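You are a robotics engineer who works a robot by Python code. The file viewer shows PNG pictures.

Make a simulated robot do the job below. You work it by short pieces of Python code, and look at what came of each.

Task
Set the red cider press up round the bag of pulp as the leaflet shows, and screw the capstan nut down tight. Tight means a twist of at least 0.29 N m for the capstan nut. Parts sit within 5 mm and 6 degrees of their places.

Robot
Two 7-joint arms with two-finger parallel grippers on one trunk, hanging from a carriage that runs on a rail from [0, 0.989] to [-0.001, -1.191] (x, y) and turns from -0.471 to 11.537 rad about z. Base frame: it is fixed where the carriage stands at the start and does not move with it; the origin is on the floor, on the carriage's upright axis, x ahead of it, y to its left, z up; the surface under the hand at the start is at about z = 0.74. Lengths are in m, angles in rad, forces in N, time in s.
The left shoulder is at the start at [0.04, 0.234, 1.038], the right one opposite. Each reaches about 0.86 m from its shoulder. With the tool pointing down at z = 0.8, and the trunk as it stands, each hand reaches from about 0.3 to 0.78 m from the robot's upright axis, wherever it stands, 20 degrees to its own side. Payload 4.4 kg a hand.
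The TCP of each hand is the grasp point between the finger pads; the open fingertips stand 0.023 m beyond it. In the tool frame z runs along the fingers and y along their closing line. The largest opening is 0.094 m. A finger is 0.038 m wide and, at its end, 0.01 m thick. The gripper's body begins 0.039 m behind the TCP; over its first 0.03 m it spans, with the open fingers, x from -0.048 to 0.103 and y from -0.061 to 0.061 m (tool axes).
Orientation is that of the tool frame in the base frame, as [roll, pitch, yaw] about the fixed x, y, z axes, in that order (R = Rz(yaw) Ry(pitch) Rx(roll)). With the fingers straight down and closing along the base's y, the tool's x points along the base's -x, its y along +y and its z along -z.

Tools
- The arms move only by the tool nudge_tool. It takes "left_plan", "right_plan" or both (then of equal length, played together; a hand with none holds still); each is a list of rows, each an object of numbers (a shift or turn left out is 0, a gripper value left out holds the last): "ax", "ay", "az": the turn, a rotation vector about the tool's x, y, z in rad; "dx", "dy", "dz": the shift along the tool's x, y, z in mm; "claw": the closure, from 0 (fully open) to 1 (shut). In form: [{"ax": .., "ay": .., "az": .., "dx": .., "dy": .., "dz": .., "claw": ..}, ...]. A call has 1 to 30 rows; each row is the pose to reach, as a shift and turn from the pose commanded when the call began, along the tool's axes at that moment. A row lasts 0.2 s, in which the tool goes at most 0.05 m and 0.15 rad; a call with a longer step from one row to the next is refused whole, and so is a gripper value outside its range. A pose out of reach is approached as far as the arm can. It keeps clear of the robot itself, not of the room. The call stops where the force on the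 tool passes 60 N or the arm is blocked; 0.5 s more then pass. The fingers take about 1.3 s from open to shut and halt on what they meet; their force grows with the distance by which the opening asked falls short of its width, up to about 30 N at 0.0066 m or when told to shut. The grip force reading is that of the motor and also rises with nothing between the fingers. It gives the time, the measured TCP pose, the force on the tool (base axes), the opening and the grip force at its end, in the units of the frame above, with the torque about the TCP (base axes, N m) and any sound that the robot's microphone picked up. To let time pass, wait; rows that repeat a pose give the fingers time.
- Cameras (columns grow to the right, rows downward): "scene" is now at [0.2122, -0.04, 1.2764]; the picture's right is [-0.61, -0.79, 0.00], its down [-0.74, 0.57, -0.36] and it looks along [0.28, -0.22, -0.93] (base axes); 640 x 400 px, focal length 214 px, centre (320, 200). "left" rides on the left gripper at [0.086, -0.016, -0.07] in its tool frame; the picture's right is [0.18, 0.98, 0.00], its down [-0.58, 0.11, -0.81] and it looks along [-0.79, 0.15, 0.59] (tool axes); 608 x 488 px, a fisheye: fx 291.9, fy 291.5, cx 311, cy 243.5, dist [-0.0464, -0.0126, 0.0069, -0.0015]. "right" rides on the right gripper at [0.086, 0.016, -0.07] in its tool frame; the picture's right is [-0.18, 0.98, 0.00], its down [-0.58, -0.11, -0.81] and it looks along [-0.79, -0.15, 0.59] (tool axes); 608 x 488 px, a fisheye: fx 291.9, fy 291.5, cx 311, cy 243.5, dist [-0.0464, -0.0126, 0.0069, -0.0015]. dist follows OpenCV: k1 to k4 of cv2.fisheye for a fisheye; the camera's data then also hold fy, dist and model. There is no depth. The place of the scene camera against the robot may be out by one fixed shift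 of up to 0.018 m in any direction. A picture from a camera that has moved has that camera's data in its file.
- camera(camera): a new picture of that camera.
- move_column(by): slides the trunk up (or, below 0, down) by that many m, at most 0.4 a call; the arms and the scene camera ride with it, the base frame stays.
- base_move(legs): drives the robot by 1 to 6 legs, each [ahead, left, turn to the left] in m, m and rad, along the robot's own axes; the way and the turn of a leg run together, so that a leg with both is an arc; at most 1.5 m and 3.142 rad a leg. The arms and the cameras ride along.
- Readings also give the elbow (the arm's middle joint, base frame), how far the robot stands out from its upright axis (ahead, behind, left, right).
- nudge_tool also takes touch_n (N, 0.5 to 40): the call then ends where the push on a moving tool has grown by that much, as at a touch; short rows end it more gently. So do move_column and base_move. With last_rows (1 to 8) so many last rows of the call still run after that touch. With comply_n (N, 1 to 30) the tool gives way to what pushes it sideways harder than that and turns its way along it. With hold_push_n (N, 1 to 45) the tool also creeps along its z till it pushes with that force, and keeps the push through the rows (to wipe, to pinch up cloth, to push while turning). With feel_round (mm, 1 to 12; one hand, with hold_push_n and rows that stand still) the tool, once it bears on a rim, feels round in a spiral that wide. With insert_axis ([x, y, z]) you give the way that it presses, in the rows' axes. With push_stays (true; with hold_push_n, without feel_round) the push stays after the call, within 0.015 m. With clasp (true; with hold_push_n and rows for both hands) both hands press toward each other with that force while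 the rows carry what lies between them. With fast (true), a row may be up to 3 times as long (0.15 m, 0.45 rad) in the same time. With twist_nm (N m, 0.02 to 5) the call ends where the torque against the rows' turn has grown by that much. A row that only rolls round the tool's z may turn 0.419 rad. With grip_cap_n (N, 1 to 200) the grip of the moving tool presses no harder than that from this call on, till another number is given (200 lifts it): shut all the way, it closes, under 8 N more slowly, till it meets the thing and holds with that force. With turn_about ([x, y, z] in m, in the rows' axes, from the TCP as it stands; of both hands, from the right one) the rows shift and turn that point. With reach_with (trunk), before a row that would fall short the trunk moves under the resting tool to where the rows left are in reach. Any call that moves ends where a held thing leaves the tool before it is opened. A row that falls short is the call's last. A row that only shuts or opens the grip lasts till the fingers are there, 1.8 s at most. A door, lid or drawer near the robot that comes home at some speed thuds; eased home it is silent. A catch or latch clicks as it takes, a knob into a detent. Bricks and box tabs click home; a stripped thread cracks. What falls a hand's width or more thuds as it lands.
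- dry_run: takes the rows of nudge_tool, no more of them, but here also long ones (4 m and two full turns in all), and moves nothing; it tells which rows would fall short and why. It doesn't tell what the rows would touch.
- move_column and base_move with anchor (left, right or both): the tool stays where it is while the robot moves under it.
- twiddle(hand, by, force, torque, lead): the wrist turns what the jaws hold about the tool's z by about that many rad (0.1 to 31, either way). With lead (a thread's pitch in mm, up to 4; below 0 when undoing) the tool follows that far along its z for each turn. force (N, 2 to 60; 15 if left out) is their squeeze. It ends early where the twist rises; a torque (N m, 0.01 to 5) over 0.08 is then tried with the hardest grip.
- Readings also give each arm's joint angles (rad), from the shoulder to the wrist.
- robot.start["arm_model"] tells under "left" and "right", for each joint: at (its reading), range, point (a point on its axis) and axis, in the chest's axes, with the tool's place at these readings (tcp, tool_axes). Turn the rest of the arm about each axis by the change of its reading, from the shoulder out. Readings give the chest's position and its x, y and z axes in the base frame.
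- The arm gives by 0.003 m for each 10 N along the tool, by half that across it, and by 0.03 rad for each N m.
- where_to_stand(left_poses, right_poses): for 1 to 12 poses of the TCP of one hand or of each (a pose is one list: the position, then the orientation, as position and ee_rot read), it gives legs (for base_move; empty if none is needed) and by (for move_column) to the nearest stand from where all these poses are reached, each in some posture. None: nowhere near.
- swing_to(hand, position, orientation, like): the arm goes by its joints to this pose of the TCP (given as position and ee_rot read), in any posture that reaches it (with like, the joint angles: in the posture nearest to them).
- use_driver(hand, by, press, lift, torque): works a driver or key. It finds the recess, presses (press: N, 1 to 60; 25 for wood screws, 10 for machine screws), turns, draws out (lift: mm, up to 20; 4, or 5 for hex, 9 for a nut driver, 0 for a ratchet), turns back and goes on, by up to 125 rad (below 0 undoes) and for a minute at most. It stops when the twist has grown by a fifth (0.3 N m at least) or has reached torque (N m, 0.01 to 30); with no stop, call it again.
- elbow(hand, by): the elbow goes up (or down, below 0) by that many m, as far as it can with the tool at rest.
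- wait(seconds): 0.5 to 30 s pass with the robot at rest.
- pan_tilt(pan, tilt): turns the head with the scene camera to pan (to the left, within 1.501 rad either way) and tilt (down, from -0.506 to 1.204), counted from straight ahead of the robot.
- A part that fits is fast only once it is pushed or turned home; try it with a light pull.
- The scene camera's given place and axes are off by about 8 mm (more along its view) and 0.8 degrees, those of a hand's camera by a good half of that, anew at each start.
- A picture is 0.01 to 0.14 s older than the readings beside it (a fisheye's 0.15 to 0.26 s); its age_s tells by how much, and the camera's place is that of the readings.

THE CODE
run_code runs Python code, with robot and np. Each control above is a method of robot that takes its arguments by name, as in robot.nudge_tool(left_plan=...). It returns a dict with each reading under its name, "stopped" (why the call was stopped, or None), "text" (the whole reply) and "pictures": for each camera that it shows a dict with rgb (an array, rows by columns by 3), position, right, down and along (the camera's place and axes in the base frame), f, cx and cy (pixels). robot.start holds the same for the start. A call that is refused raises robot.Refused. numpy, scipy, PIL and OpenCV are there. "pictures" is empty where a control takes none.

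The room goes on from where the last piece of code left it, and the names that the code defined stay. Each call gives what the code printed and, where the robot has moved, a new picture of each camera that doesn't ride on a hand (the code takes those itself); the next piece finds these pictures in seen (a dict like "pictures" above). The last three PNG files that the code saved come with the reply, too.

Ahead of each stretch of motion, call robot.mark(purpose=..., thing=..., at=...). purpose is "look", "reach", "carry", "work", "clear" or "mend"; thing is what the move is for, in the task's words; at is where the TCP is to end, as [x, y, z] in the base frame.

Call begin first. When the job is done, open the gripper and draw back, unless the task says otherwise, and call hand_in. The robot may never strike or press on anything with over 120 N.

Request:
begin()

```text
The code runs in /workdir/runs/start0.
time: 0.0
left_position: [0.4447, -0.0599, 1.0881]
left_ee_rot: [3.141, 0.0, 3.141]
left_ft_force: [-0.9, -0.3, -0.6]
left_ft_torque: [0.0, 0.01, -0.03]
left_finger_gap: 0.0942
left_grasp_force: 0.1
left_joint angles: [1.724, 0.07, -1.14, 1.555, 1.731, -2.011, 1.555]
left_elbow: [0.4094, 0.2334, 1.1096]
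right_position: [0.2692, -0.4071, 1.1367]
right_ee_rot: [3.141, 0.0, -3.138]
right_ft_force: [-0.1, -1.4, 0.9]
right_ft_torque: [-0.01, 0.0, -0.02]
right_finger_gap: 0.0941
right_grasp_force: 0.1
right_joint angles: [0.449, 2.231, 0.002, 2.159, 2.347, -1.627, 0.454]
right_elbow: [-0.0323, -0.5282, 1.2591]
trunk travel left (down, up): [-0.175, 0.595]
robot x, y, heading: [-0.0013, 0.0004, 0.001]
stands out: [0.5, 0.106, 0.306, 0.614]
chest position: [-0.0, 0.0007, 1.0379]
chest axes: [[1.0, 0.0, 0.0], [0.0, 1.0, 0.0], [0.0, 0.0, 1.0]]
head pan, tilt: [-0.654, 1.204]
at 0 s; pictures: scene
```

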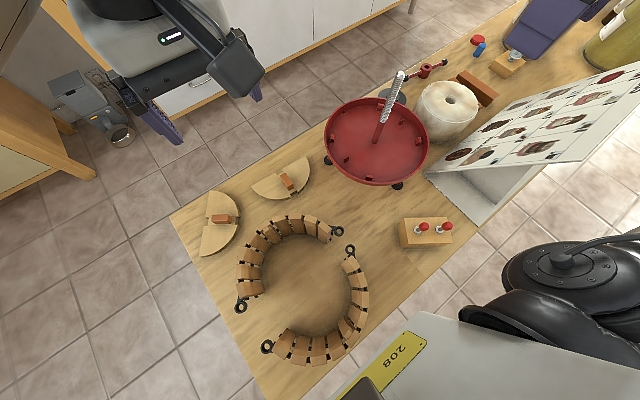

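```python
from PIL import Image
import cv2, json
print(robot.start.keys())
print(robot.start['text'])
def save(p,name,scale=1,crop=None):
    im=Image.fromarray(p['rgb'])
    if crop: im=im.crop(crop)
    im=im.resize((int(im.width*scale),int(im.height*scale)),Image.LANCZOS)
    im.save(name)
r=robot.camera(camera='scene'); S0=r['pictures']['scene']
print({k:v for k,v in S0.items() if k!='rgb'})
save(S0,'s.png',2.5)
L0=robot.camera(camera='left')['pictures']['left']
R0=robot.camera(camera='right')['pictures']['right']
print({k:v for k,v in L0.items() if k!='rgb'})
print({k:v for k,v in R0.items() if k!='rgb'})
save(L0,'l.png',2);save(R0,'r.png',2)
print(robot.start['arm_model'])
```

```text
dict_keys(['stopped', 'text', 'time', 'left_position', 'left_ee_rot', 'left_ft_force', 'left_ft_torque', 'left_finger_gap', 'left_grasp_force', 'left_joint angles', 'left_elbow', 'right_position', 'right_ee_rot', 'right_ft_force', 'right_ft_torque', 'right_finger_gap', 'right_grasp_force', 'right_joint angles', 'right_elbow', 'trunk travel left (down, up)', 'robot x, y, heading', 'stands out', 'chest position', 'chest axes', 'head pan, tilt', 'pictures', 'arm_model'])
time: 0.0
left_position: [0.4447, -0.0599, 1.0881]
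left_ee_rot: [3.141, 0.0, 3.141]
left_ft_force: [-0.9, -0.3, -0.6]
left_ft_torque: [0.0, 0.01, -0.03]
left_finger_gap: 0.0942
left_grasp_force: 0.1
left_joint angles: [1.724, 0.07, -1.14, 1.555, 1.731, -2.011, 1.555]
left_elbow: [0.4094, 0.2334, 1.1096]
right_position: [0.2692, -0.4071, 1.1367]
right_ee_rot: [3.141, 0.0, -3.138]
right_ft_force: [-0.1, -1.4, 0.9]
right_ft_torque: [-0.01, 0.0, -0.02]
right_finger_gap: 0.0941
right_grasp_force: 0.1
right_joint angles: [0.449, 2.231, 0.002, 2.159, 2.347, -1.627, 0.454]
right_elbow: [-0.0323, -0.5282, 1.2591]
trunk travel left (down, up): [-0.175, 0.595]
robot x, y, heading: [-0.0013, 0.0004, 0.001]
stands out: [0.5, 0.106, 0.306, 0.614]
chest position: [-0.0, 0.0007, 1.0379]
chest axes: [[1.0, 0.0, 0.0], [0.0, 1.0, 0.0], [0.0, 0.0, 1.0]]
head pan, tilt: [-0.654, 1.204]
{'position': array([ 0.2122, -0.04  ,  1.2764]), 'right': array([-0.6081, -0.7939,  0.    ]), 'down': array([-0.7411,  0.5676, -0.3586]), 'along': array([ 0.2847, -0.2181, -0.9335]), 'f': 214.5, 'cx': 320.0, 'cy': 200.0, 'age_s': 0.1}
{'position': array([ 0.3592, -0.0763,  1.1584]), 'right': array([-0.185 ,  0.9827, -0.    ]), 'down': array([0.582 , 0.1096, 0.8058]), 'along': array([ 0.7919,  0.1491, -0.5922]), 'f': 291.9, 'cx': 311.0, 'cy': 243.5, 'fy': 291.5, 'dist': array([-0.0464, -0.0126,  0.0069, -0.0015]), 'model': 'fisheye', 'age_s': 0.177}
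{'position': array([ 0.1818, -0.3926,  1.2056]), 'right': array([1.820e-01, 9.833e-01, 1.000e-04]), 'down': array([ 0.5812, -0.1077,  0.8066]), 'along': array([ 0.7931, -0.1466, -0.5911]), 'f': 291.9, 'cx': 311.0, 'cy': 243.5, 'fy': 291.5, 'dist': array([-0.0464, -0.0126,  0.0069, -0.0015]), 'model': 'fisheye', 'age_s': 0.187}
{'left': {'at': [1.72351, 0.06946, -1.13953, 1.55491, 1.73172, -2.0101, 1.55491], 'range': [[-1.15192, 2.96706], [-0.40143, 2.56563], [-2.56563, 2.56563], [0.03491, 2.51327], [-2.86234, 2.86234], [-2.00713, 2.00713], [-3.00197, 3.00197]], 'point': [[0.04, 0.1614, 0.0], [0.04, 0.2344, 0.0], [0.1508, 0.2422, 0.0171], [0.4092, 0.232, 0.0701], [0.4415, 0.1404, 0.1189], [0.4447, -0.0599, 0.213], [0.4447, -0.0599, 0.158]], 'axis': [[0.0, -1.0, 0.0], [-0.1521, 0.0, 0.9884], [-0.986, -0.0695, -0.1518], [0.1669, -0.417, -0.8934], [-0.0145, 0.905, -0.4252], [-0.9999, -0.016, 0.0], [0.0, -0.0001, 1.0]], 'slides': [False, False, False, False, False, False, False], 'tcp': [0.4447, -0.0599, 0.051], 'tool_axes': [[-1.0, -0.0001, 0.0], [-0.0001, 1.0, 0.0001], [0.0, 0.0001, -1.0]]}, 'right': {'at': [0.44855, 2.23001, 0.00209, 2.15862, 2.34782, -1.62717, 0.45413], 'range': [[-1.15192, 2.96706], [-0.40143, 2.56563], [-2.56563, 2.56563], [0.03491, 2.51327], [-2.86234, 2.86234], [-2.00713, 2.00713], [-3.00197, 3.00197]], 'point': [[0.04, -0.1614, 0.0], [0.04, -0.2343, 0.0], [0.0102, -0.3232, 0.062], [-0.0313, -0.5303, 0.2203], [0.0708, -0.5051, 0.2481], [0.2692, -0.4078, 0.2605], [0.2692, -0.4079, 0.2055]], 'axis': [[0.0, -1.0, 0.0], [-0.9011, 0.0, -0.4337], [-0.2656, -0.7905, 0.5519], [-0.3448, 0.6125, 0.7114], [0.8965, 0.4395, 0.0561], [0.4401, -0.8979, 0.0008], [0.0001, -0.0008, -1.0]], 'slides': [False, False, False, False, False, False, False], 'tcp': [0.2692, -0.408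, 0.0985], 'tool_axes': [[-1.0, -0.0016, -0.0001], [-0.0016, 1.0, -0.0008], [0.0001, -0.0008, -1.0]]}}
at 0 s; pictures: s.png, l.png, r.png
```

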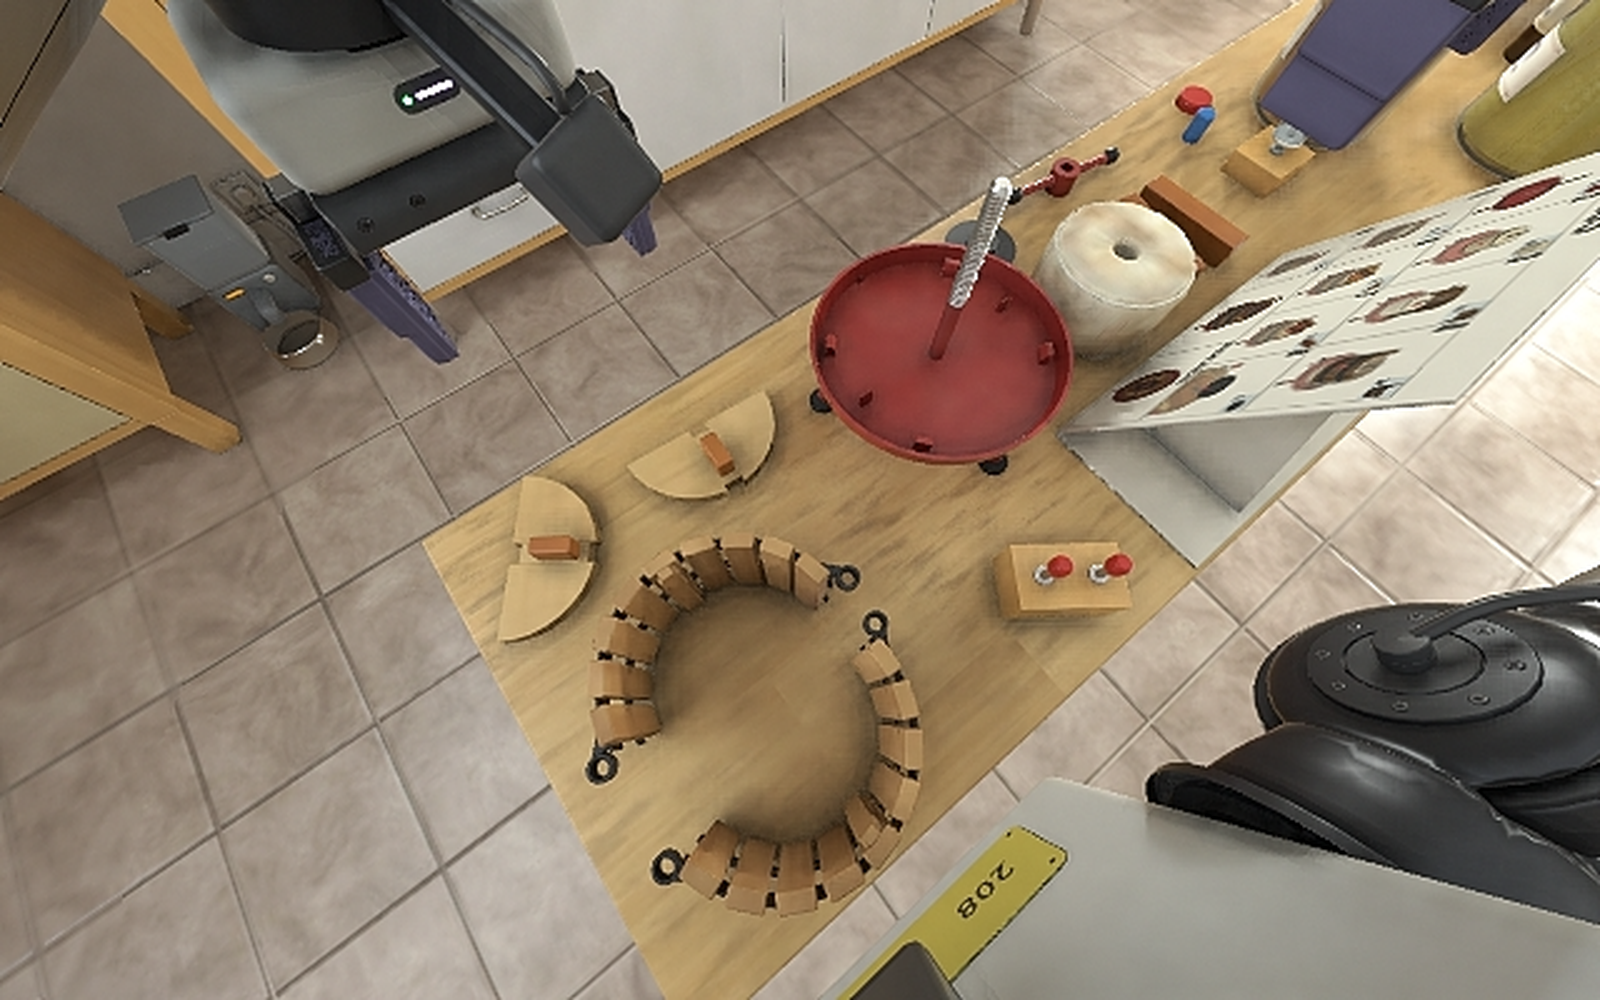

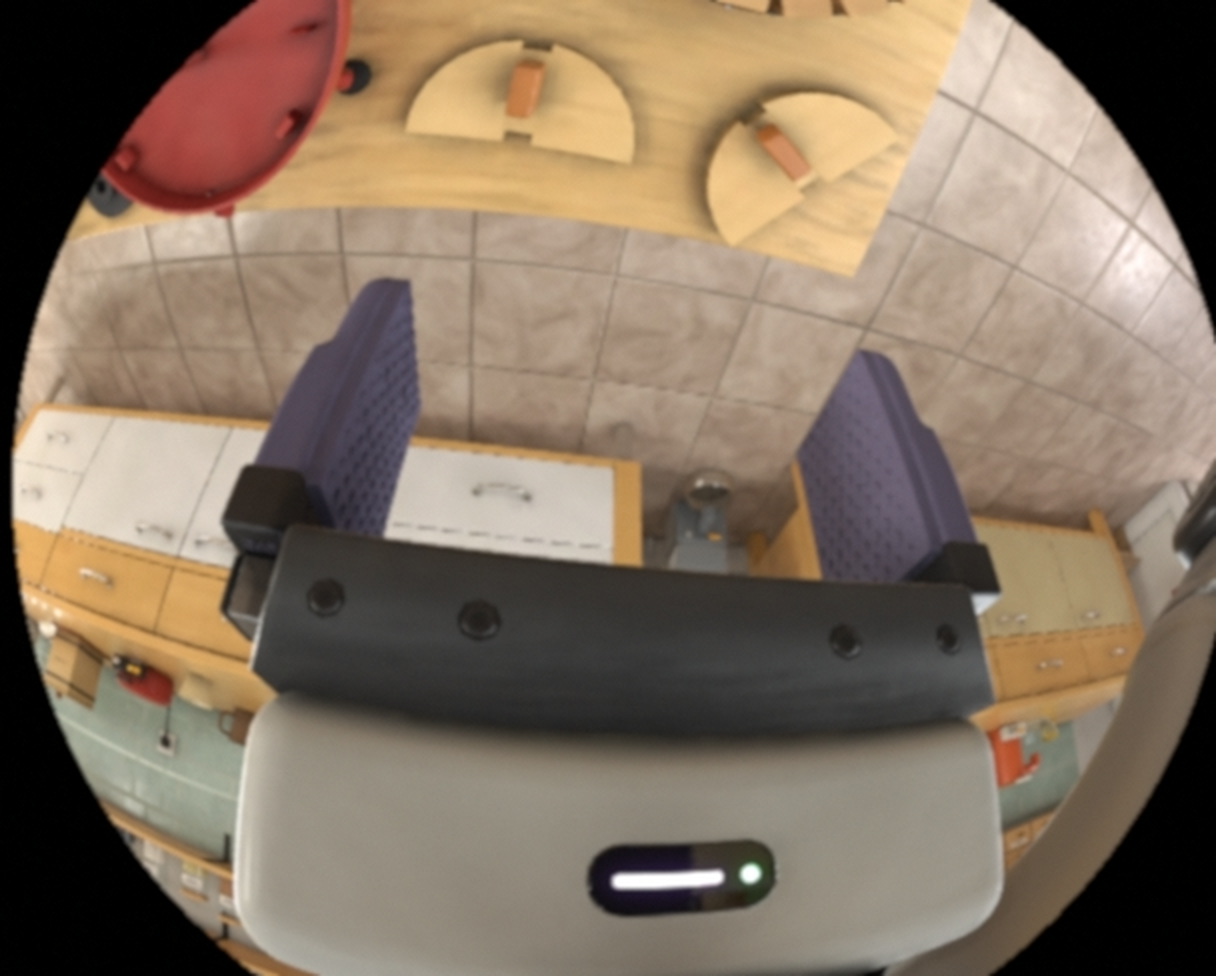

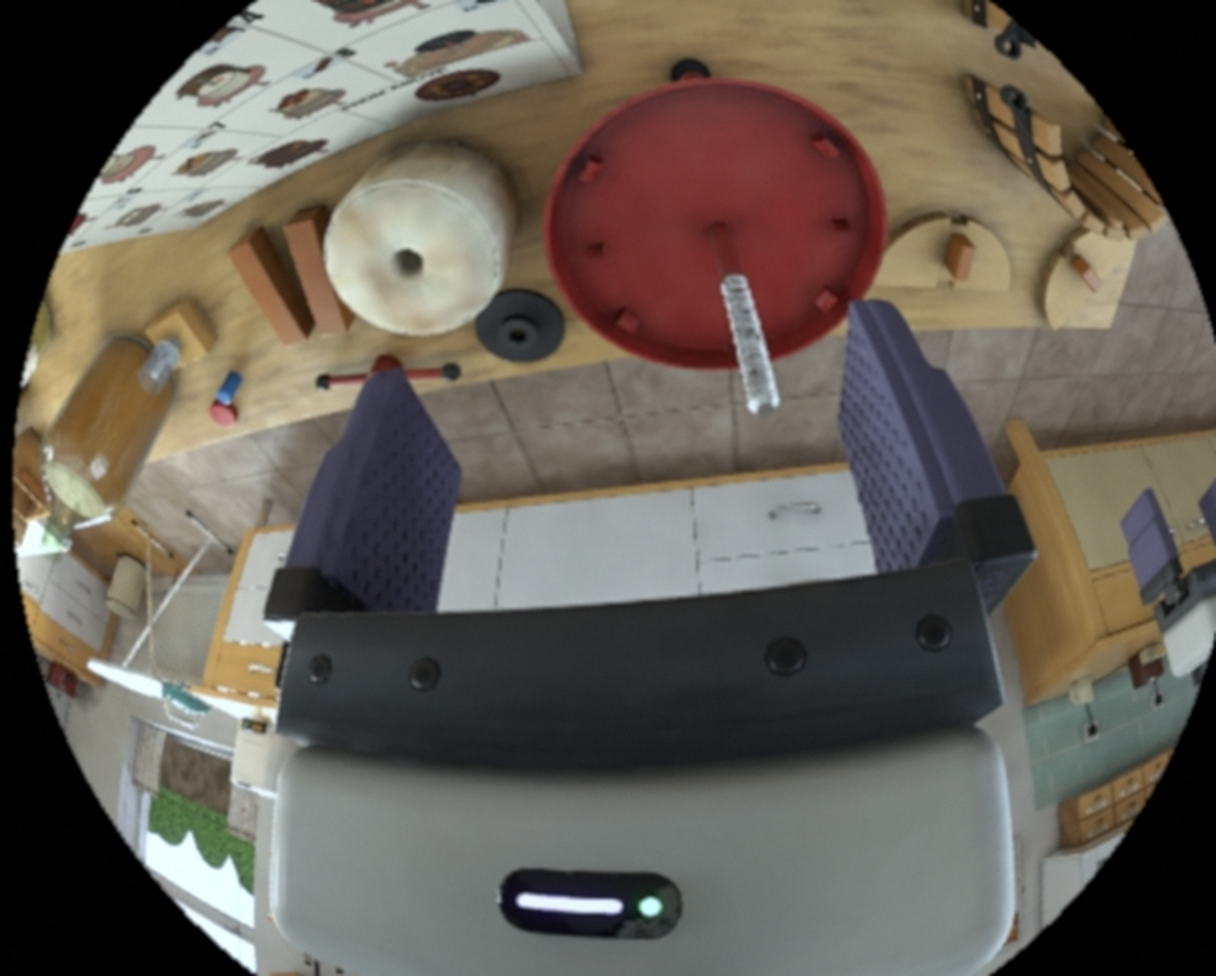

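```python
from scipy.spatial.transform import Rotation as Rot
def ray(p,u,v):
    x=(u-p['cx'])/p['f']; y=(v-p['cy'])/p.get('fy',p['f'])
    if p.get('model')=='fisheye':
        td=np.hypot(x,y); k=p['dist']; t=td
        for _ in range(20):
            f=t*(1+k[0]*t**2+k[1]*t**4+k[2]*t**6+k[3]*t**8)-td
            df=1+3*k[0]*t**2+5*k[1]*t**4+7*k[2]*t**6+9*k[3]*t**8
            t-=f/df
        s=np.sin(t)/max(td,1e-9); d=np.array([x*s,y*s,np.cos(t)])
    else:
        d=np.array([x,y,1.0]); d/=np.linalg.norm(d)
    return d[0]*np.array(p['right'])+d[1]*np.array(p['down'])+d[2]*np.array(p['along'])
def proj(p,P):
    P=np.asarray(P,float); D=P-np.array(p['position'])
    x=D@np.array(p['right']);y=D@np.array(p['down']);z=D@np.array(p['along'])
    if p.get('model')=='fisheye':
        r=np.hypot(x,y);t=np.arctan2(r,z);k=p['dist']
        td=t*(1+k[0]*t**2+k[1]*t**4+k[2]*t**6+k[3]*t**8)
        s=td/np.maximum(r,1e-9)
        return np.stack([p['cx']+p['f']*x*s,p['cy']+p['fy']*y*s],-1)
    z=np.where(z>1e-4,z,1e-4)
    return np.stack([p['cx']+p['f']*x/z,p['cy']+p['f']*y/z],-1)
def onz(p,u,v,z=0.74):
    d=ray(p,u,v);o=np.array(p['position']);return o+d*(z-o[2])/d[2]
def tri(*obs):
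    A=np.zeros((3,3));b=np.zeros(3);L=[]
    for p,u,v in obs:
        d=ray(p,u,v);o=np.array(p['position']);M=np.eye(3)-np.outer(d,d);A+=M;b+=M@o;L.append((M,o))
    X=np.linalg.solve(A,b)
    return X.round(4),[round(float(np.linalg.norm(M@(X-o))),4) for M,o in L]
def warp(p,O,U,V,w,h,interp=cv2.INTER_CUBIC):
    # pixel (i,j) -> O+U*i+V*j
    I,J=np.meshgrid(np.arange(w),np.arange(h))
    P=np.array(O)+I[...,None]*np.array(U)+J[...,None]*np.array(V)
    uv=proj(p,P).astype(np.float32)
    return cv2.remap(p['rgb'],uv[...,0],uv[...,1],interp)
def top(p,z,x0,x1,y0,y1,res=0.001,grid=0.05,name=None):
    # up = +x , right = -y
    w=int((y1-y0)/res);h=int((x1-x0)/res)
    im=warp(p,[x1,y1,z],[0,-res,0],[-res,0,0],w,h).copy()
    if grid:
        ov=im.copy()
        for x in np.arange(np.ceil(x0/grid)*grid,x1,grid):
            j=int(round((x1-x)/res));cv2.line(ov,(0,j),(w,j),(0,255,255),1);cv2.putText(im,'%.3f'%x,(0,j-2),0,0.4,(0,0,255),1);cv2.putText(ov,'%.3f'%x,(0,j-2),0,0.4,(0,0,255),1)
        for y in np.arange(np.ceil(y0/grid)*grid,y1,grid):
            i=int(round((y1-y)/res));cv2.line(ov,(i,0),(i,h),(0,255,255),1);cv2.putText(im,'%.3f'%y,(i+2,12),0,0.4,(0,0,255),1);cv2.putText(ov,'%.3f'%y,(i+2,12),0,0.4,(0,0,255),1)
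        im=cv2.addWeighted(im,0.7,ov,0.3,0)
    if name: Image.fromarray(im).save(name)
    return im
top(S0,0.74,-0.05,0.6,-1.1,0.25,0.0009,name='t.png')
top(R0,0.74,-0.05,0.6,-1.1,0.25,0.0009,name='t2.png')
print(tri((S0,1003/2.5,186/2.5),(R0,762/2,405/2)))
print(tri((S0,935/2.5,355/2.5),(R0,718/2,230/2)))
print(tri((S0,1125/2.5,248/2.5),(R0,407/2,262/2)))
print(tri((S0,1197/2.5,567/2.5),(R0,580/2,72/2)), onz(S0,1197/2.5,567/2.5),onz(S0,1060/2.5,436/2.5),onz(R0,580/2,72/2))
print(tri((S0,1060/2.5,436/2.5),(R0,580/2,72/2)))
save(S0,'s.png',5,(400,40,640,240))
```

```text
(array([ 0.3964, -0.3607,  1.0039]), [0.0002, 0.0002])
(array([ 0.3992, -0.3592,  0.8106]), [0.002, 0.002])
(array([ 0.3621, -0.5893,  0.8412]), [0.0005, 0.0005])
(array([ 0.1729, -0.3779,  0.9033]), [0.0797, 0.0797]) [ 0.07069212 -0.442958    0.74      ] [ 0.25936114 -0.44394781  0.74      ] [ 0.27110304 -0.44174066  0.74      ]
(array([ 0.2641, -0.4401,  0.7473]), [0.0055, 0.0055])
at 0 s; pictures: t.png, t2.png, s.png
```

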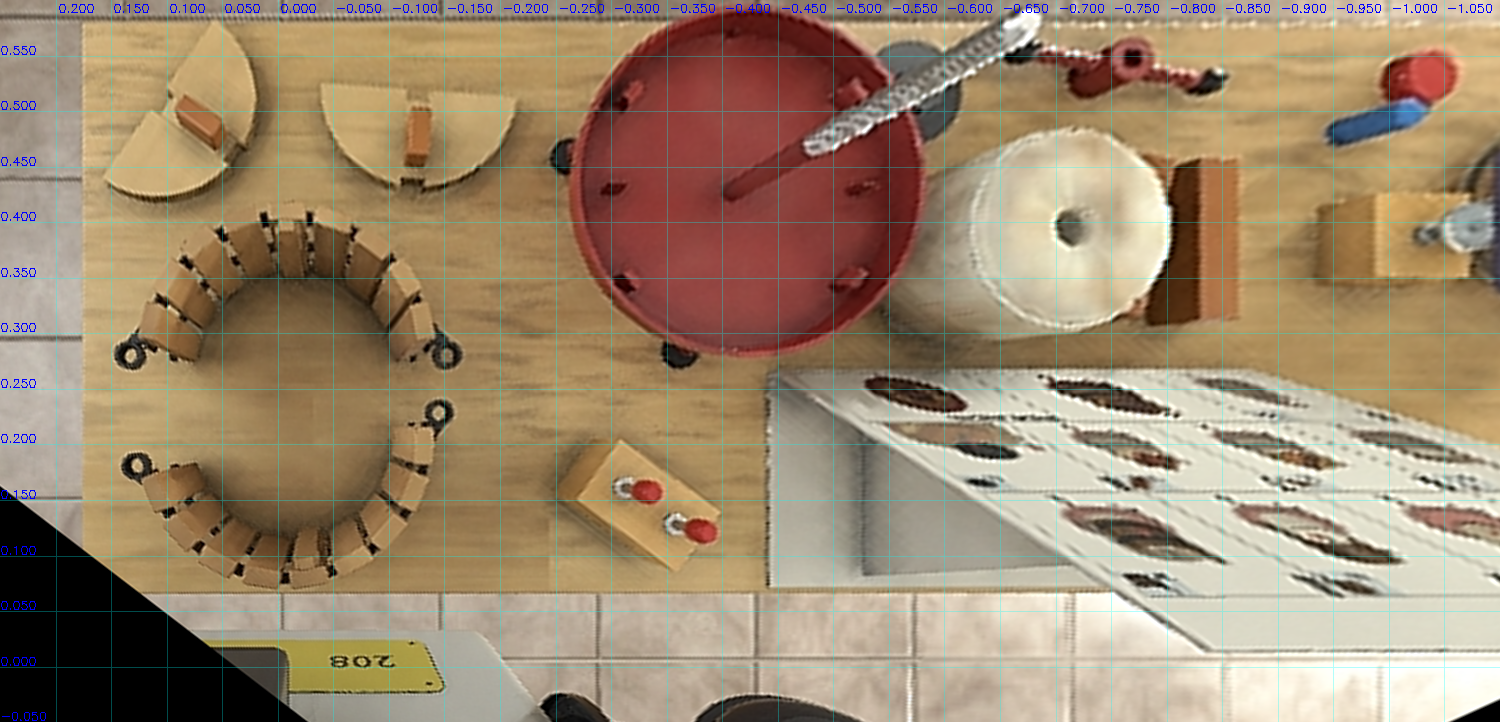

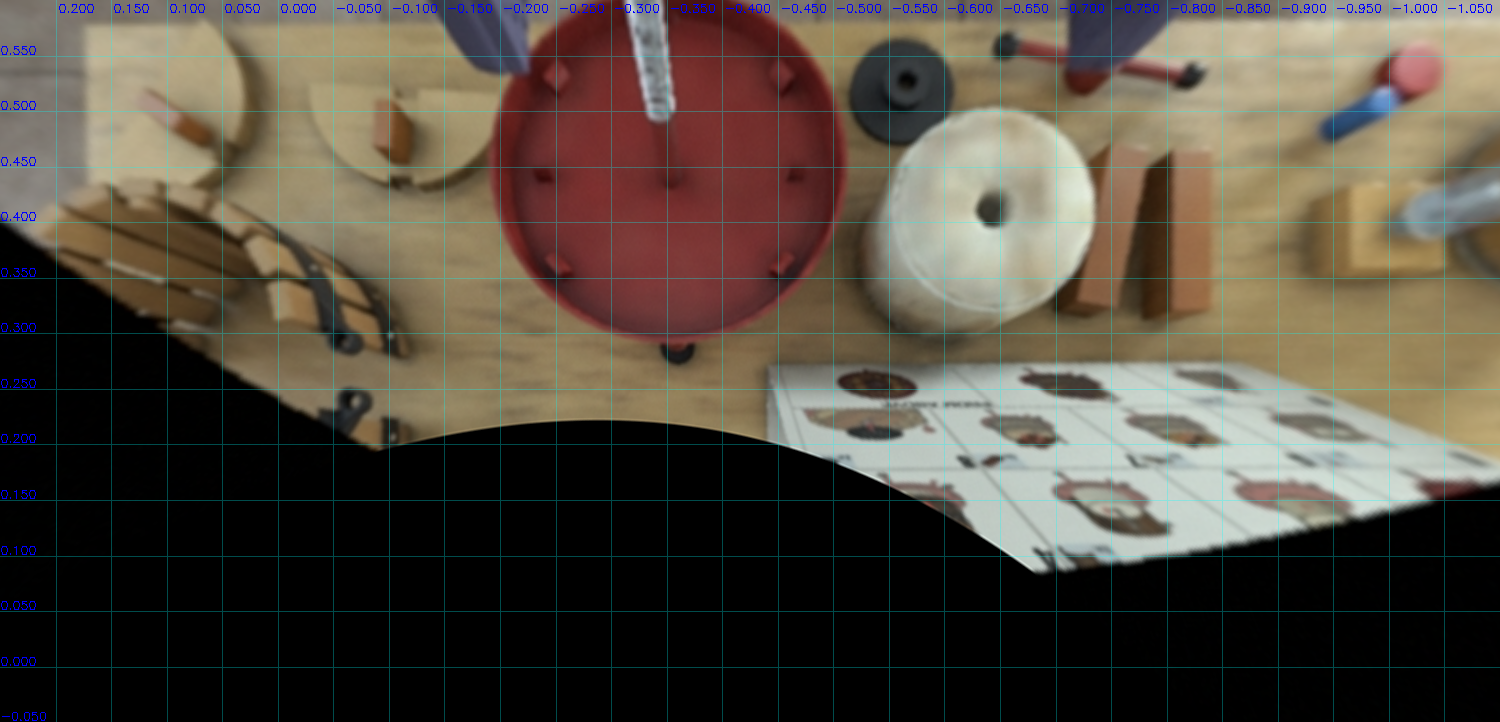

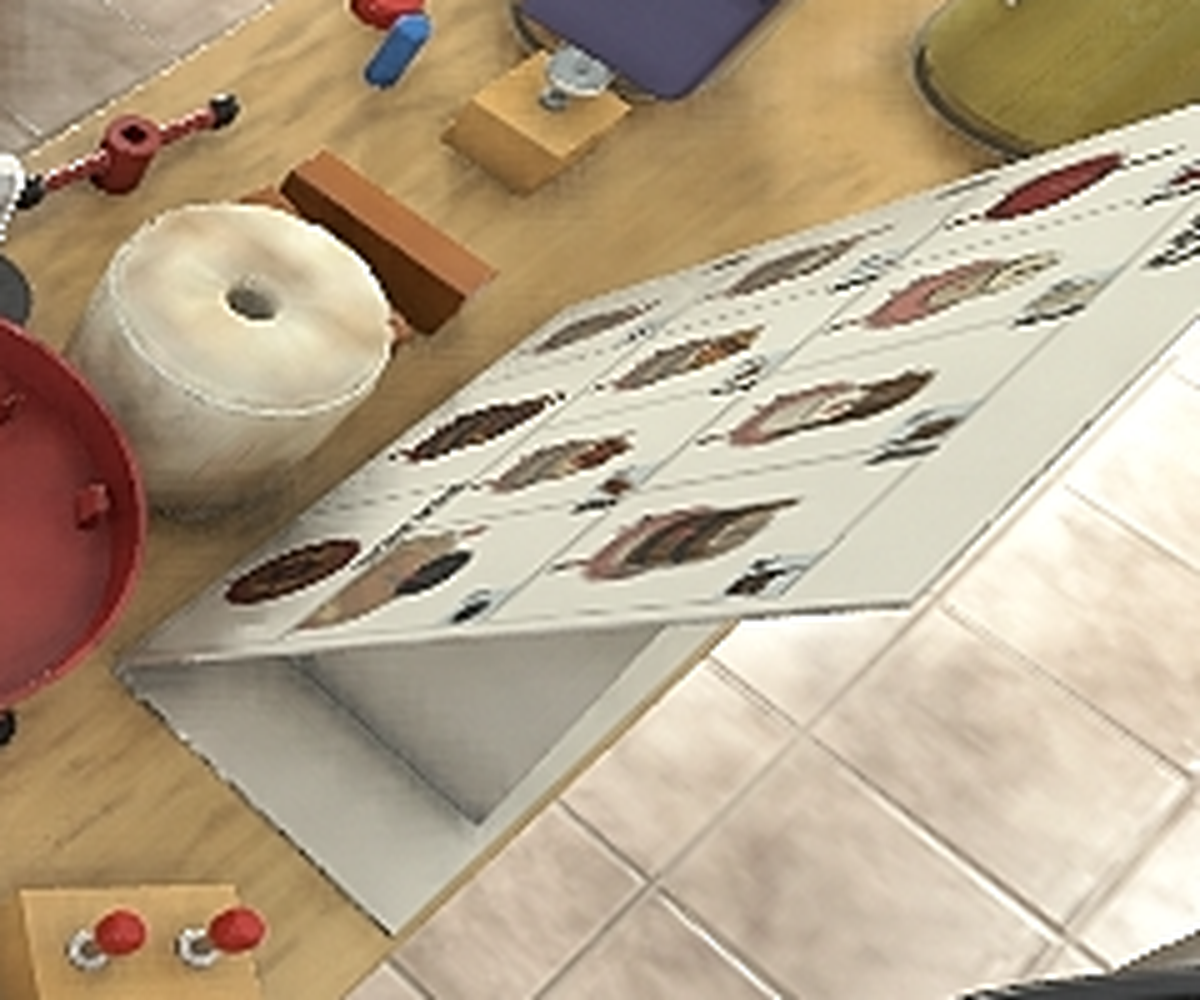

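```python
d=ray(S0,1457/2.5,403/2.5);o=S0['position'];Pt=o+d*(-0.443-o[1])/d[1];print(Pt)
Pb=np.array([0.265,-0.443,0.745]); up=Pt-Pb; print(np.linalg.norm(up)); upn=up/np.linalg.norm(up)
res=0.0004
# viewer at +x looking to -x: right = +y
O=Pt+np.array([0,-0.46,0])+upn*0.01
Image.fromarray(warp(S0,O,[0,res,0],-upn*res,1200,800)).save('a.png')
Image.fromarray(warp(R0,O,[0,res,0],-upn*res,1200,800)).save('b.png')
```

```text
[ 0.11054174 -0.443       1.00575703]
0.3030702636355557
at 0 s; pictures: a.png, b.png
```

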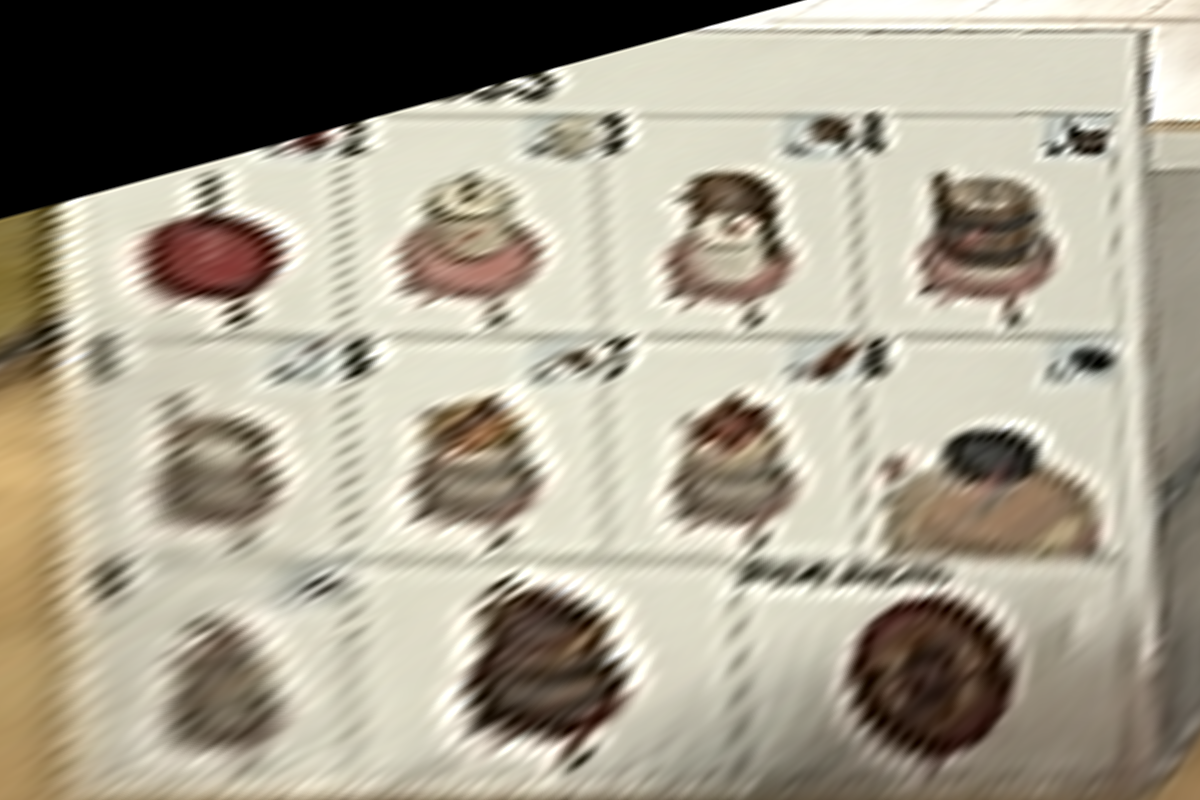

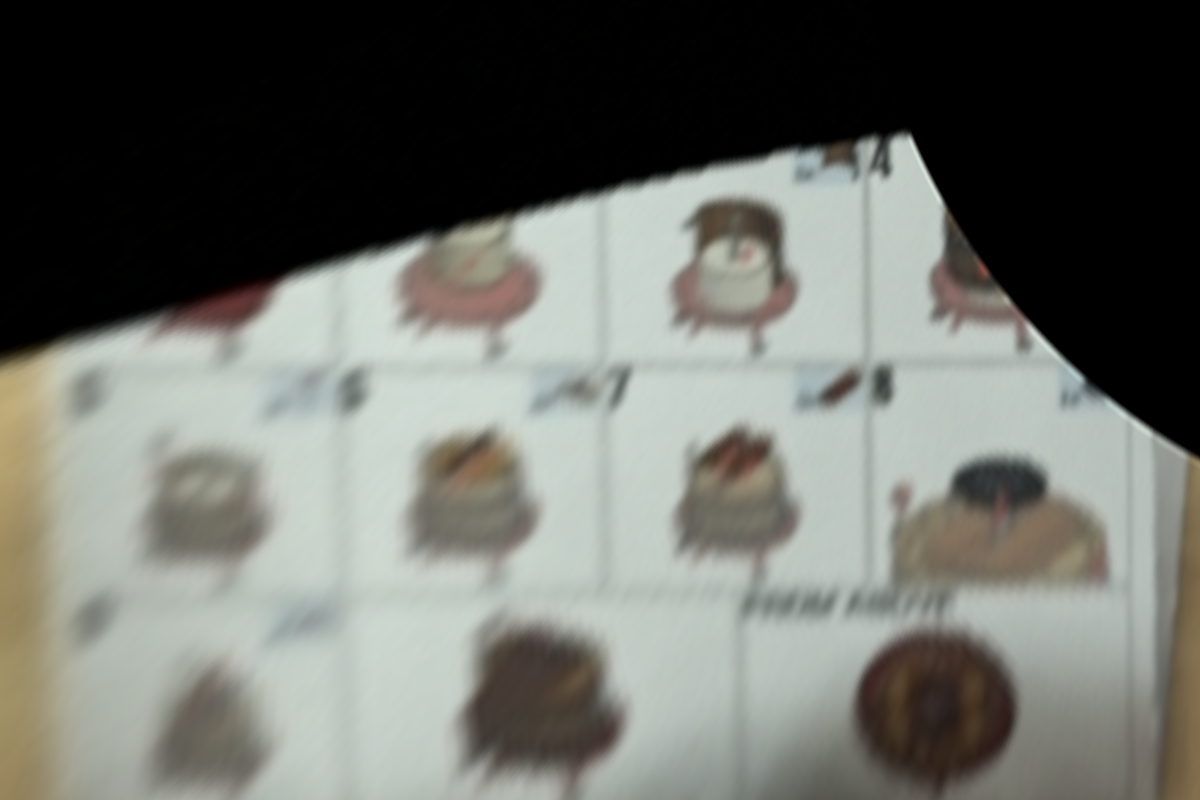

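```python
from scipy.spatial.transform import Slerp
state=dict(robot.start)
def upd(r):
    global state
    for k,v in r.items():
        if k not in('pictures',): state[k]=v
    return r
def pose(h): return np.array(state[h+'_position'],float),Rot.from_euler('xyz',state[h+'_ee_rot'])
def Rdown(yaw=0.0,tilt=0.0,side=0.0):
    # yaw 0: camera on the robot side (tool x = -X). tilt>0: fingers lean toward -tool x (away from camera side)
    return Rot.from_euler('z',yaw)*Rot.from_euler('xyz',[np.pi,0,np.pi])*Rot.from_euler('y',-tilt)*Rot.from_euler('x',side)
def row(p0,R0_,p,R,claw=None):
    d=R0_.inv().apply(np.array(p)-p0)*1000; a=(R0_.inv()*R).as_rotvec()
    r=dict(dx=float(d[0]),dy=float(d[1]),dz=float(d[2]),ax=float(a[0]),ay=float(a[1]),az=float(a[2]))
    if claw is not None: r['claw']=float(np.clip(claw,0,1))
    return r
def brief(r,h=None):
    print('t',r.get('time'),'stopped:',r.get('stopped'))
    for s in ([h] if h else ['left','right']):
        print(' ',s,r[s+'_position'],r[s+'_ee_rot'],'F',r[s+'_ft_force'],'T',r[s+'_ft_torque'],'gap',r[s+'_finger_gap'],'gf',r[s+'_grasp_force'],'\n     q',r[s+'_joint angles'],'elb',r[s+'_elbow'])
    known=('time','left_','right_','trunk','robot x','stands','chest','head')
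    for l in r['text'].split('\n'):
        if not l.startswith(known): print('  >>',l)
p0,Rr=pose('right')
for sgn in (1,-1):
    rows=[]
    for s in np.linspace(0,1,9)[1:]:
        R=Rdown(sgn*np.pi*s*0.999,0.45*s); p=p0+(np.array([0.31,-0.66,1.0])-p0)*s
        rows.append(row(p0,Rr,p,R))
    print(sgn,R.as_matrix().round(2)); print(robot.dry_run(right_plan=rows)['text'])
```

```text
1 [[ 0.9  -0.   -0.43]
 [-0.   -1.    0.  ]
 [-0.43  0.   -0.9 ]]
right hand would fall short: row 8 (row 8: joint 6, 7 at its end (1 is at the shoulder); short by 0.02 m and 0.209 rad; another posture of the arm reaches the last pose; with reach_with the robot looks for a place from which the rows are in reach)
-1 [[ 0.9   0.   -0.43]
 [ 0.   -1.   -0.  ]
 [-0.43  0.   -0.9 ]]
right hand would fall short: row 8 (row 8: joint 6, 7 at its end (1 is at the shoulder); short by 0.003 m and 0.244 rad; another posture of the arm reaches the last pose; with reach_with the robot looks for a place from which the rows are in reach)
at 0 s; pictures: scene
```

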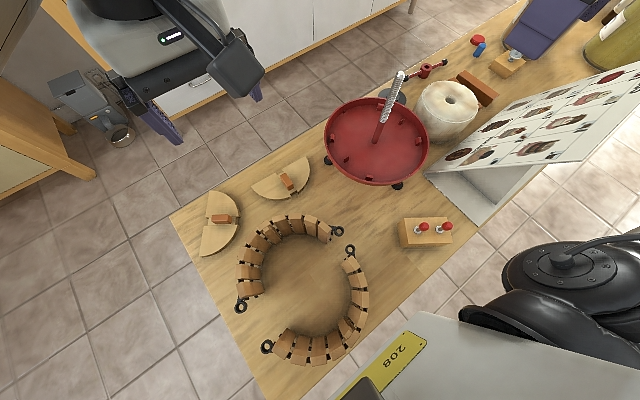

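```python
from scipy.optimize import least_squares
AM=robot.start['arm_model']
def fk(h,q,chest=None,head=None):
    m=AM[h]
    if chest is None: chest=np.array(state['chest position'])
    if head is None: head=state['robot x, y, heading'][2]
    Rm=np.eye(3);t=np.zeros(3);pts=[]
    for i in range(7):
        a=np.array(m['axis'][i]);a=a/np.linalg.norm(a);pt=np.array(m['point'][i])
        pts.append(Rm@pt+t)
        Ri=Rot.from_rotvec(a*(q[i]-m['at'][i])).as_matrix()
        t=t+Rm@(pt-Ri@pt);Rm=Rm@Ri
    Rc=Rot.from_euler('z',head).as_matrix()
    P=Rc@(Rm@np.array(m['tcp'])+t)+chest
    Rt=Rot.from_matrix(Rc@Rm@np.array(m['tool_axes']).T)
    return P,Rt,np.array(pts)@Rc.T+chest
def ik(h,P,R,q0,chest=None,head=None,w=0.003):
    rg=np.array(AM[h]['range']);q0=np.clip(np.array(q0,float),rg[:,0]+1e-3,rg[:,1]-1e-3)
    mid=rg.mean(1);half=(rg[:,1]-rg[:,0])/2
    def f(q):
        p,r,_=fk(h,q,chest,head)
        return np.r_[p-P,0.2*(r*R.inv()).as_rotvec(),w*(q-q0),0.003*((q-mid)/half)**7]
    s=least_squares(f,q0,bounds=(rg[:,0],rg[:,1]),max_nfev=60)
    e=f(s.x);return s.x,np.linalg.norm(e[:3]),np.linalg.norm(e[3:6])/0.2
np.set_printoptions(precision=4,suppress=True,linewidth=160)
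for h in('left','right'):
    P,R,pts=fk(h,state[h+'_joint angles']);print(P,R.as_euler('xyz'));print(pts)
print(robot.where_to_stand(right_poses=[[0.31,-0.66,1.0]+list(Rdown(np.pi,0.45).as_euler('xyz'))])['text'])
for cz in (1.038,1.15,1.25,1.35):
  for sgn in(1,-1):
    q=np.array(state['right_joint angles'])
    for s in np.linspace(0,1,9)[1:]:
        R=Rdown(sgn*np.pi*s*0.999,0.45*s); p=p0+(np.array([0.31,-0.66,1.0])-p0)*s
        q,e,er=ik('right',p,R,q,np.array([0,0,cz]))
    print(cz,sgn,q,round(e,4),round(er,3),fk('right',q,np.array([0,0,cz]))[2][3])
save(S0,'a.png',6,(220,190,380,390));save(S0,'b.png',6,(180,140,330,280));save(R0,'c.png',4,(60,30,340,230))
```

```text
[ 0.445  -0.0584  1.089 ] [ 3.1402  0.0011 -3.1396]
[[ 0.0398  0.1621  1.0379]
 [ 0.0398  0.2351  1.0379]
 [ 0.1505  0.2431  1.0551]
 [ 0.4089  0.2333  1.1082]
 [ 0.4414  0.1417  1.1569]
 [ 0.4448 -0.0586  1.251 ]
 [ 0.4449 -0.0585  1.196 ]]
[ 0.2695 -0.4071  1.1366] [-3.1391  0.0008 -3.1391]
[[ 0.0402 -0.1607  1.0379]
 [ 0.0402 -0.2336  1.0379]
 [ 0.0105 -0.3224  1.1   ]
 [-0.031  -0.5294  1.2584]
 [ 0.0711 -0.5041  1.2862]
 [ 0.2694 -0.4066  1.2986]
 [ 0.2694 -0.4068  1.2436]]
legs: []
by: 0.0
1.038 1 [ 0.2421  1.8176 -0.2173  1.6033  1.7906 -2.0071 -3.002 ] 0.0229 0.169 [ 0.0499 -0.5991  1.1278]
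1.038 -1 [-0.17    2.2915 -0.4629  1.5021  2.2621 -1.539   2.7865] 0.0 0.0 [ 0.1082 -0.5248  1.2665]
1.15 1 [ 0.9348  1.6294 -0.9856  1.624   1.5888 -1.9661 -3.002 ] 0.0183 0.138 [ 0.0542 -0.6096  1.1615]
1.15 -1 [-0.3717  2.2148 -0.4664  1.5506  2.2499 -1.2904  2.8374] 0.0 0.0 [ 0.1442 -0.5421  1.3389]
1.25 1 [ 0.1273  1.6032 -0.4595  1.5975  1.5521 -1.6784 -3.002 ] 0.0162 0.139 [ 0.0687 -0.609   1.2518]
1.25 -1 [-0.522   1.9246 -0.2087  1.5055  1.9525 -1.327   3.002 ] 0.0001 0.001 [ 0.1288 -0.5877  1.3419]
1.35 1 [ 1.4084  1.47   -1.9986  1.4855  1.535  -1.4181 -3.002 ] 0.0151 0.142 [ 0.1038 -0.6039  1.3266]
1.35 -1 [ 0.0062  1.2503 -0.1799  1.372   1.2223 -1.7924  3.002 ] 0.0003 0.002 [ 0.0722 -0.5879  1.2269]
at 0 s; pictures: scene, a.png, b.png, c.png
```

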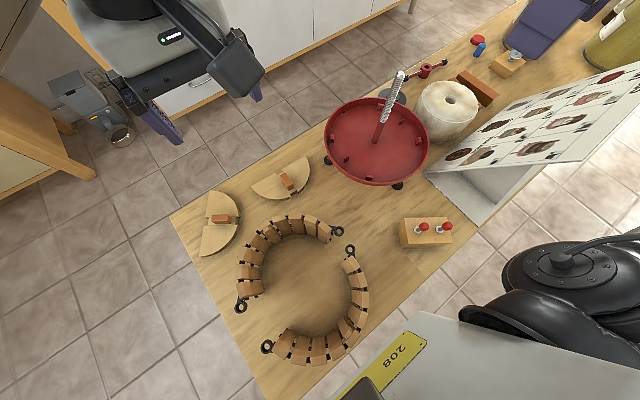

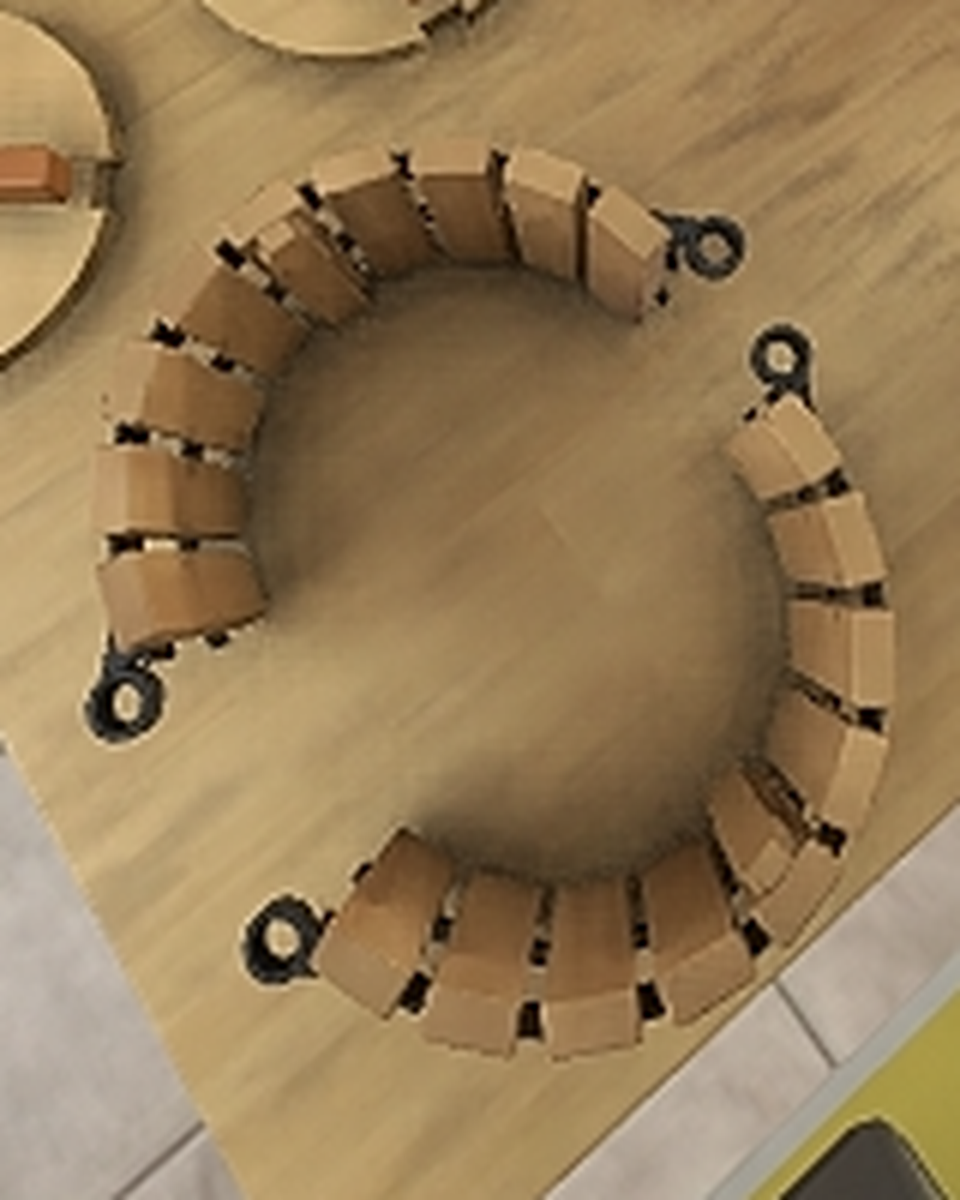

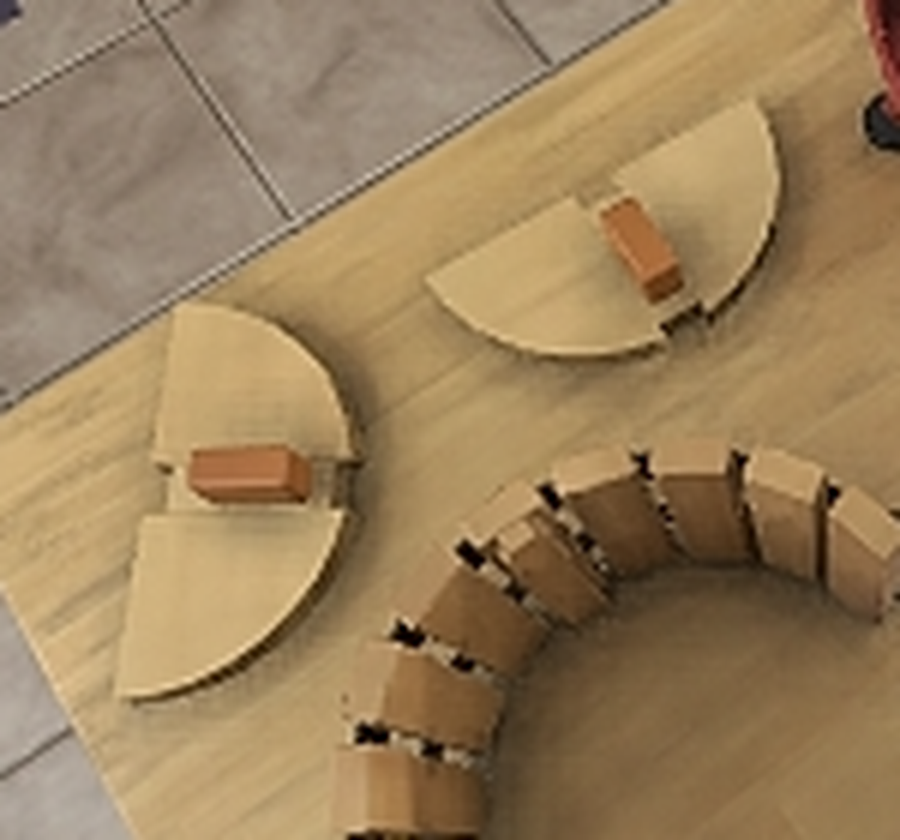

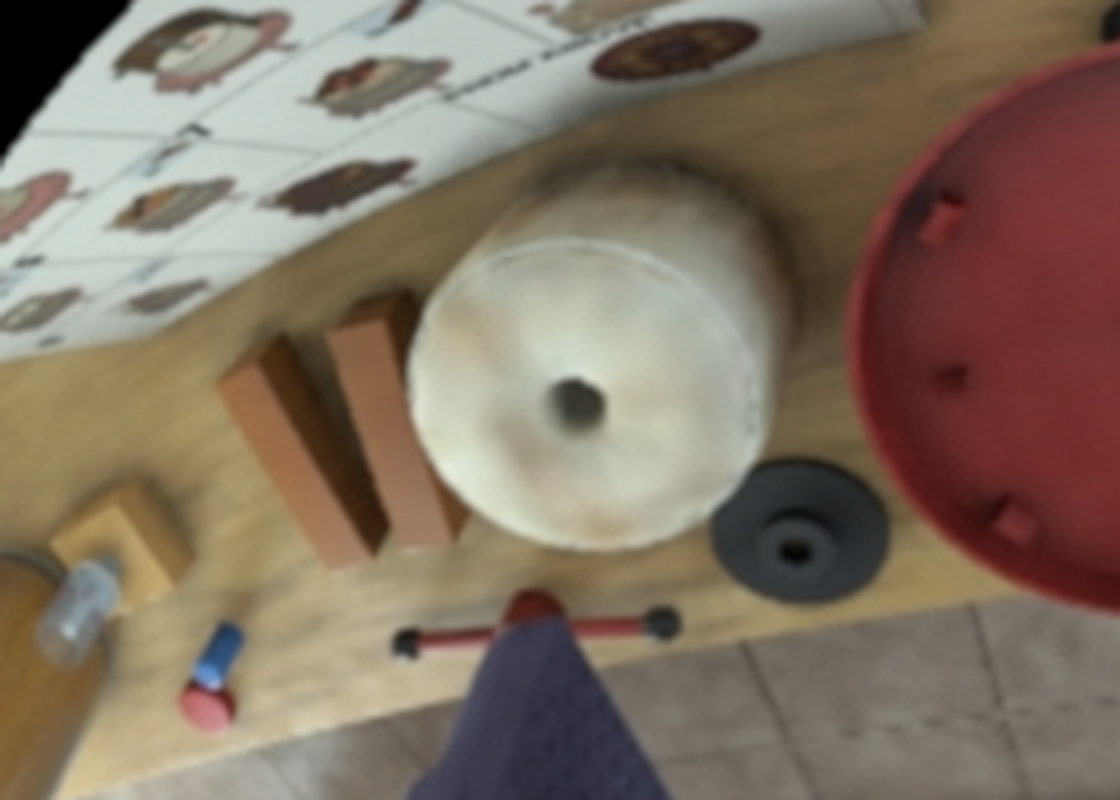

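```python
for tgt,yaw,tilt in [([0.33,-0.66,1.02],-2.95,0.3),([0.35,-0.64,1.0],-2.9,0.4),([0.35,-0.66,1.0],-3.0,0.35),([0.36,-0.66,1.0],-2.8,0.4)]:
    rows=[]
    for s in np.linspace(0,1,25)[1:]:
        R=Rdown(yaw*s,tilt*s); p=p0+(np.array(tgt)-p0)*s
        rows.append(row(p0,Rr,p,R))
    print(tgt,yaw,tilt,robot.dry_run(right_plan=rows)['text'])
def handcam(h,p,R):
    sg=-1 if h=='left' else 1
    src=L0 if h=='left' else R0
    P0=np.array(robot.start[h+'_position']);Q0=Rot.from_euler('xyz',robot.start[h+'_ee_rot'])
    D=R*Q0.inv();c=dict(src)
    c['position']=np.array(p)+D.apply(src['position']-P0)
    for k in('right','down','along'):c[k]=D.apply(src[k])
    return c
c=handcam('right',[0.35,-0.66,1.0],Rdown(-3.0,0.35))
print(c['position'])
for P in ([0.265,-0.443,0.745],[0.265,-0.88,0.745],[0.11,-0.443,1.0],[0.11,-0.88,1.0],[0.19,-0.66,0.87]): print(proj(c,P))
```

```text
[0.33, -0.66, 1.02] -2.95 0.3 every row is in reach
[0.35, -0.64, 1.0] -2.9 0.4 every row is in reach
[0.35, -0.66, 1.0] -3.0 0.35 every row is in reach
[0.36, -0.66, 1.0] -2.8 0.4 every row is in reach
[ 0.4567 -0.6598  1.0348]
[133.951   82.1829]
[472.4638  58.3043]
[158.2542 302.2934]
[480.5051 279.6387]
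[309.9443 166.0952]
at 0 s; pictures: scene
```

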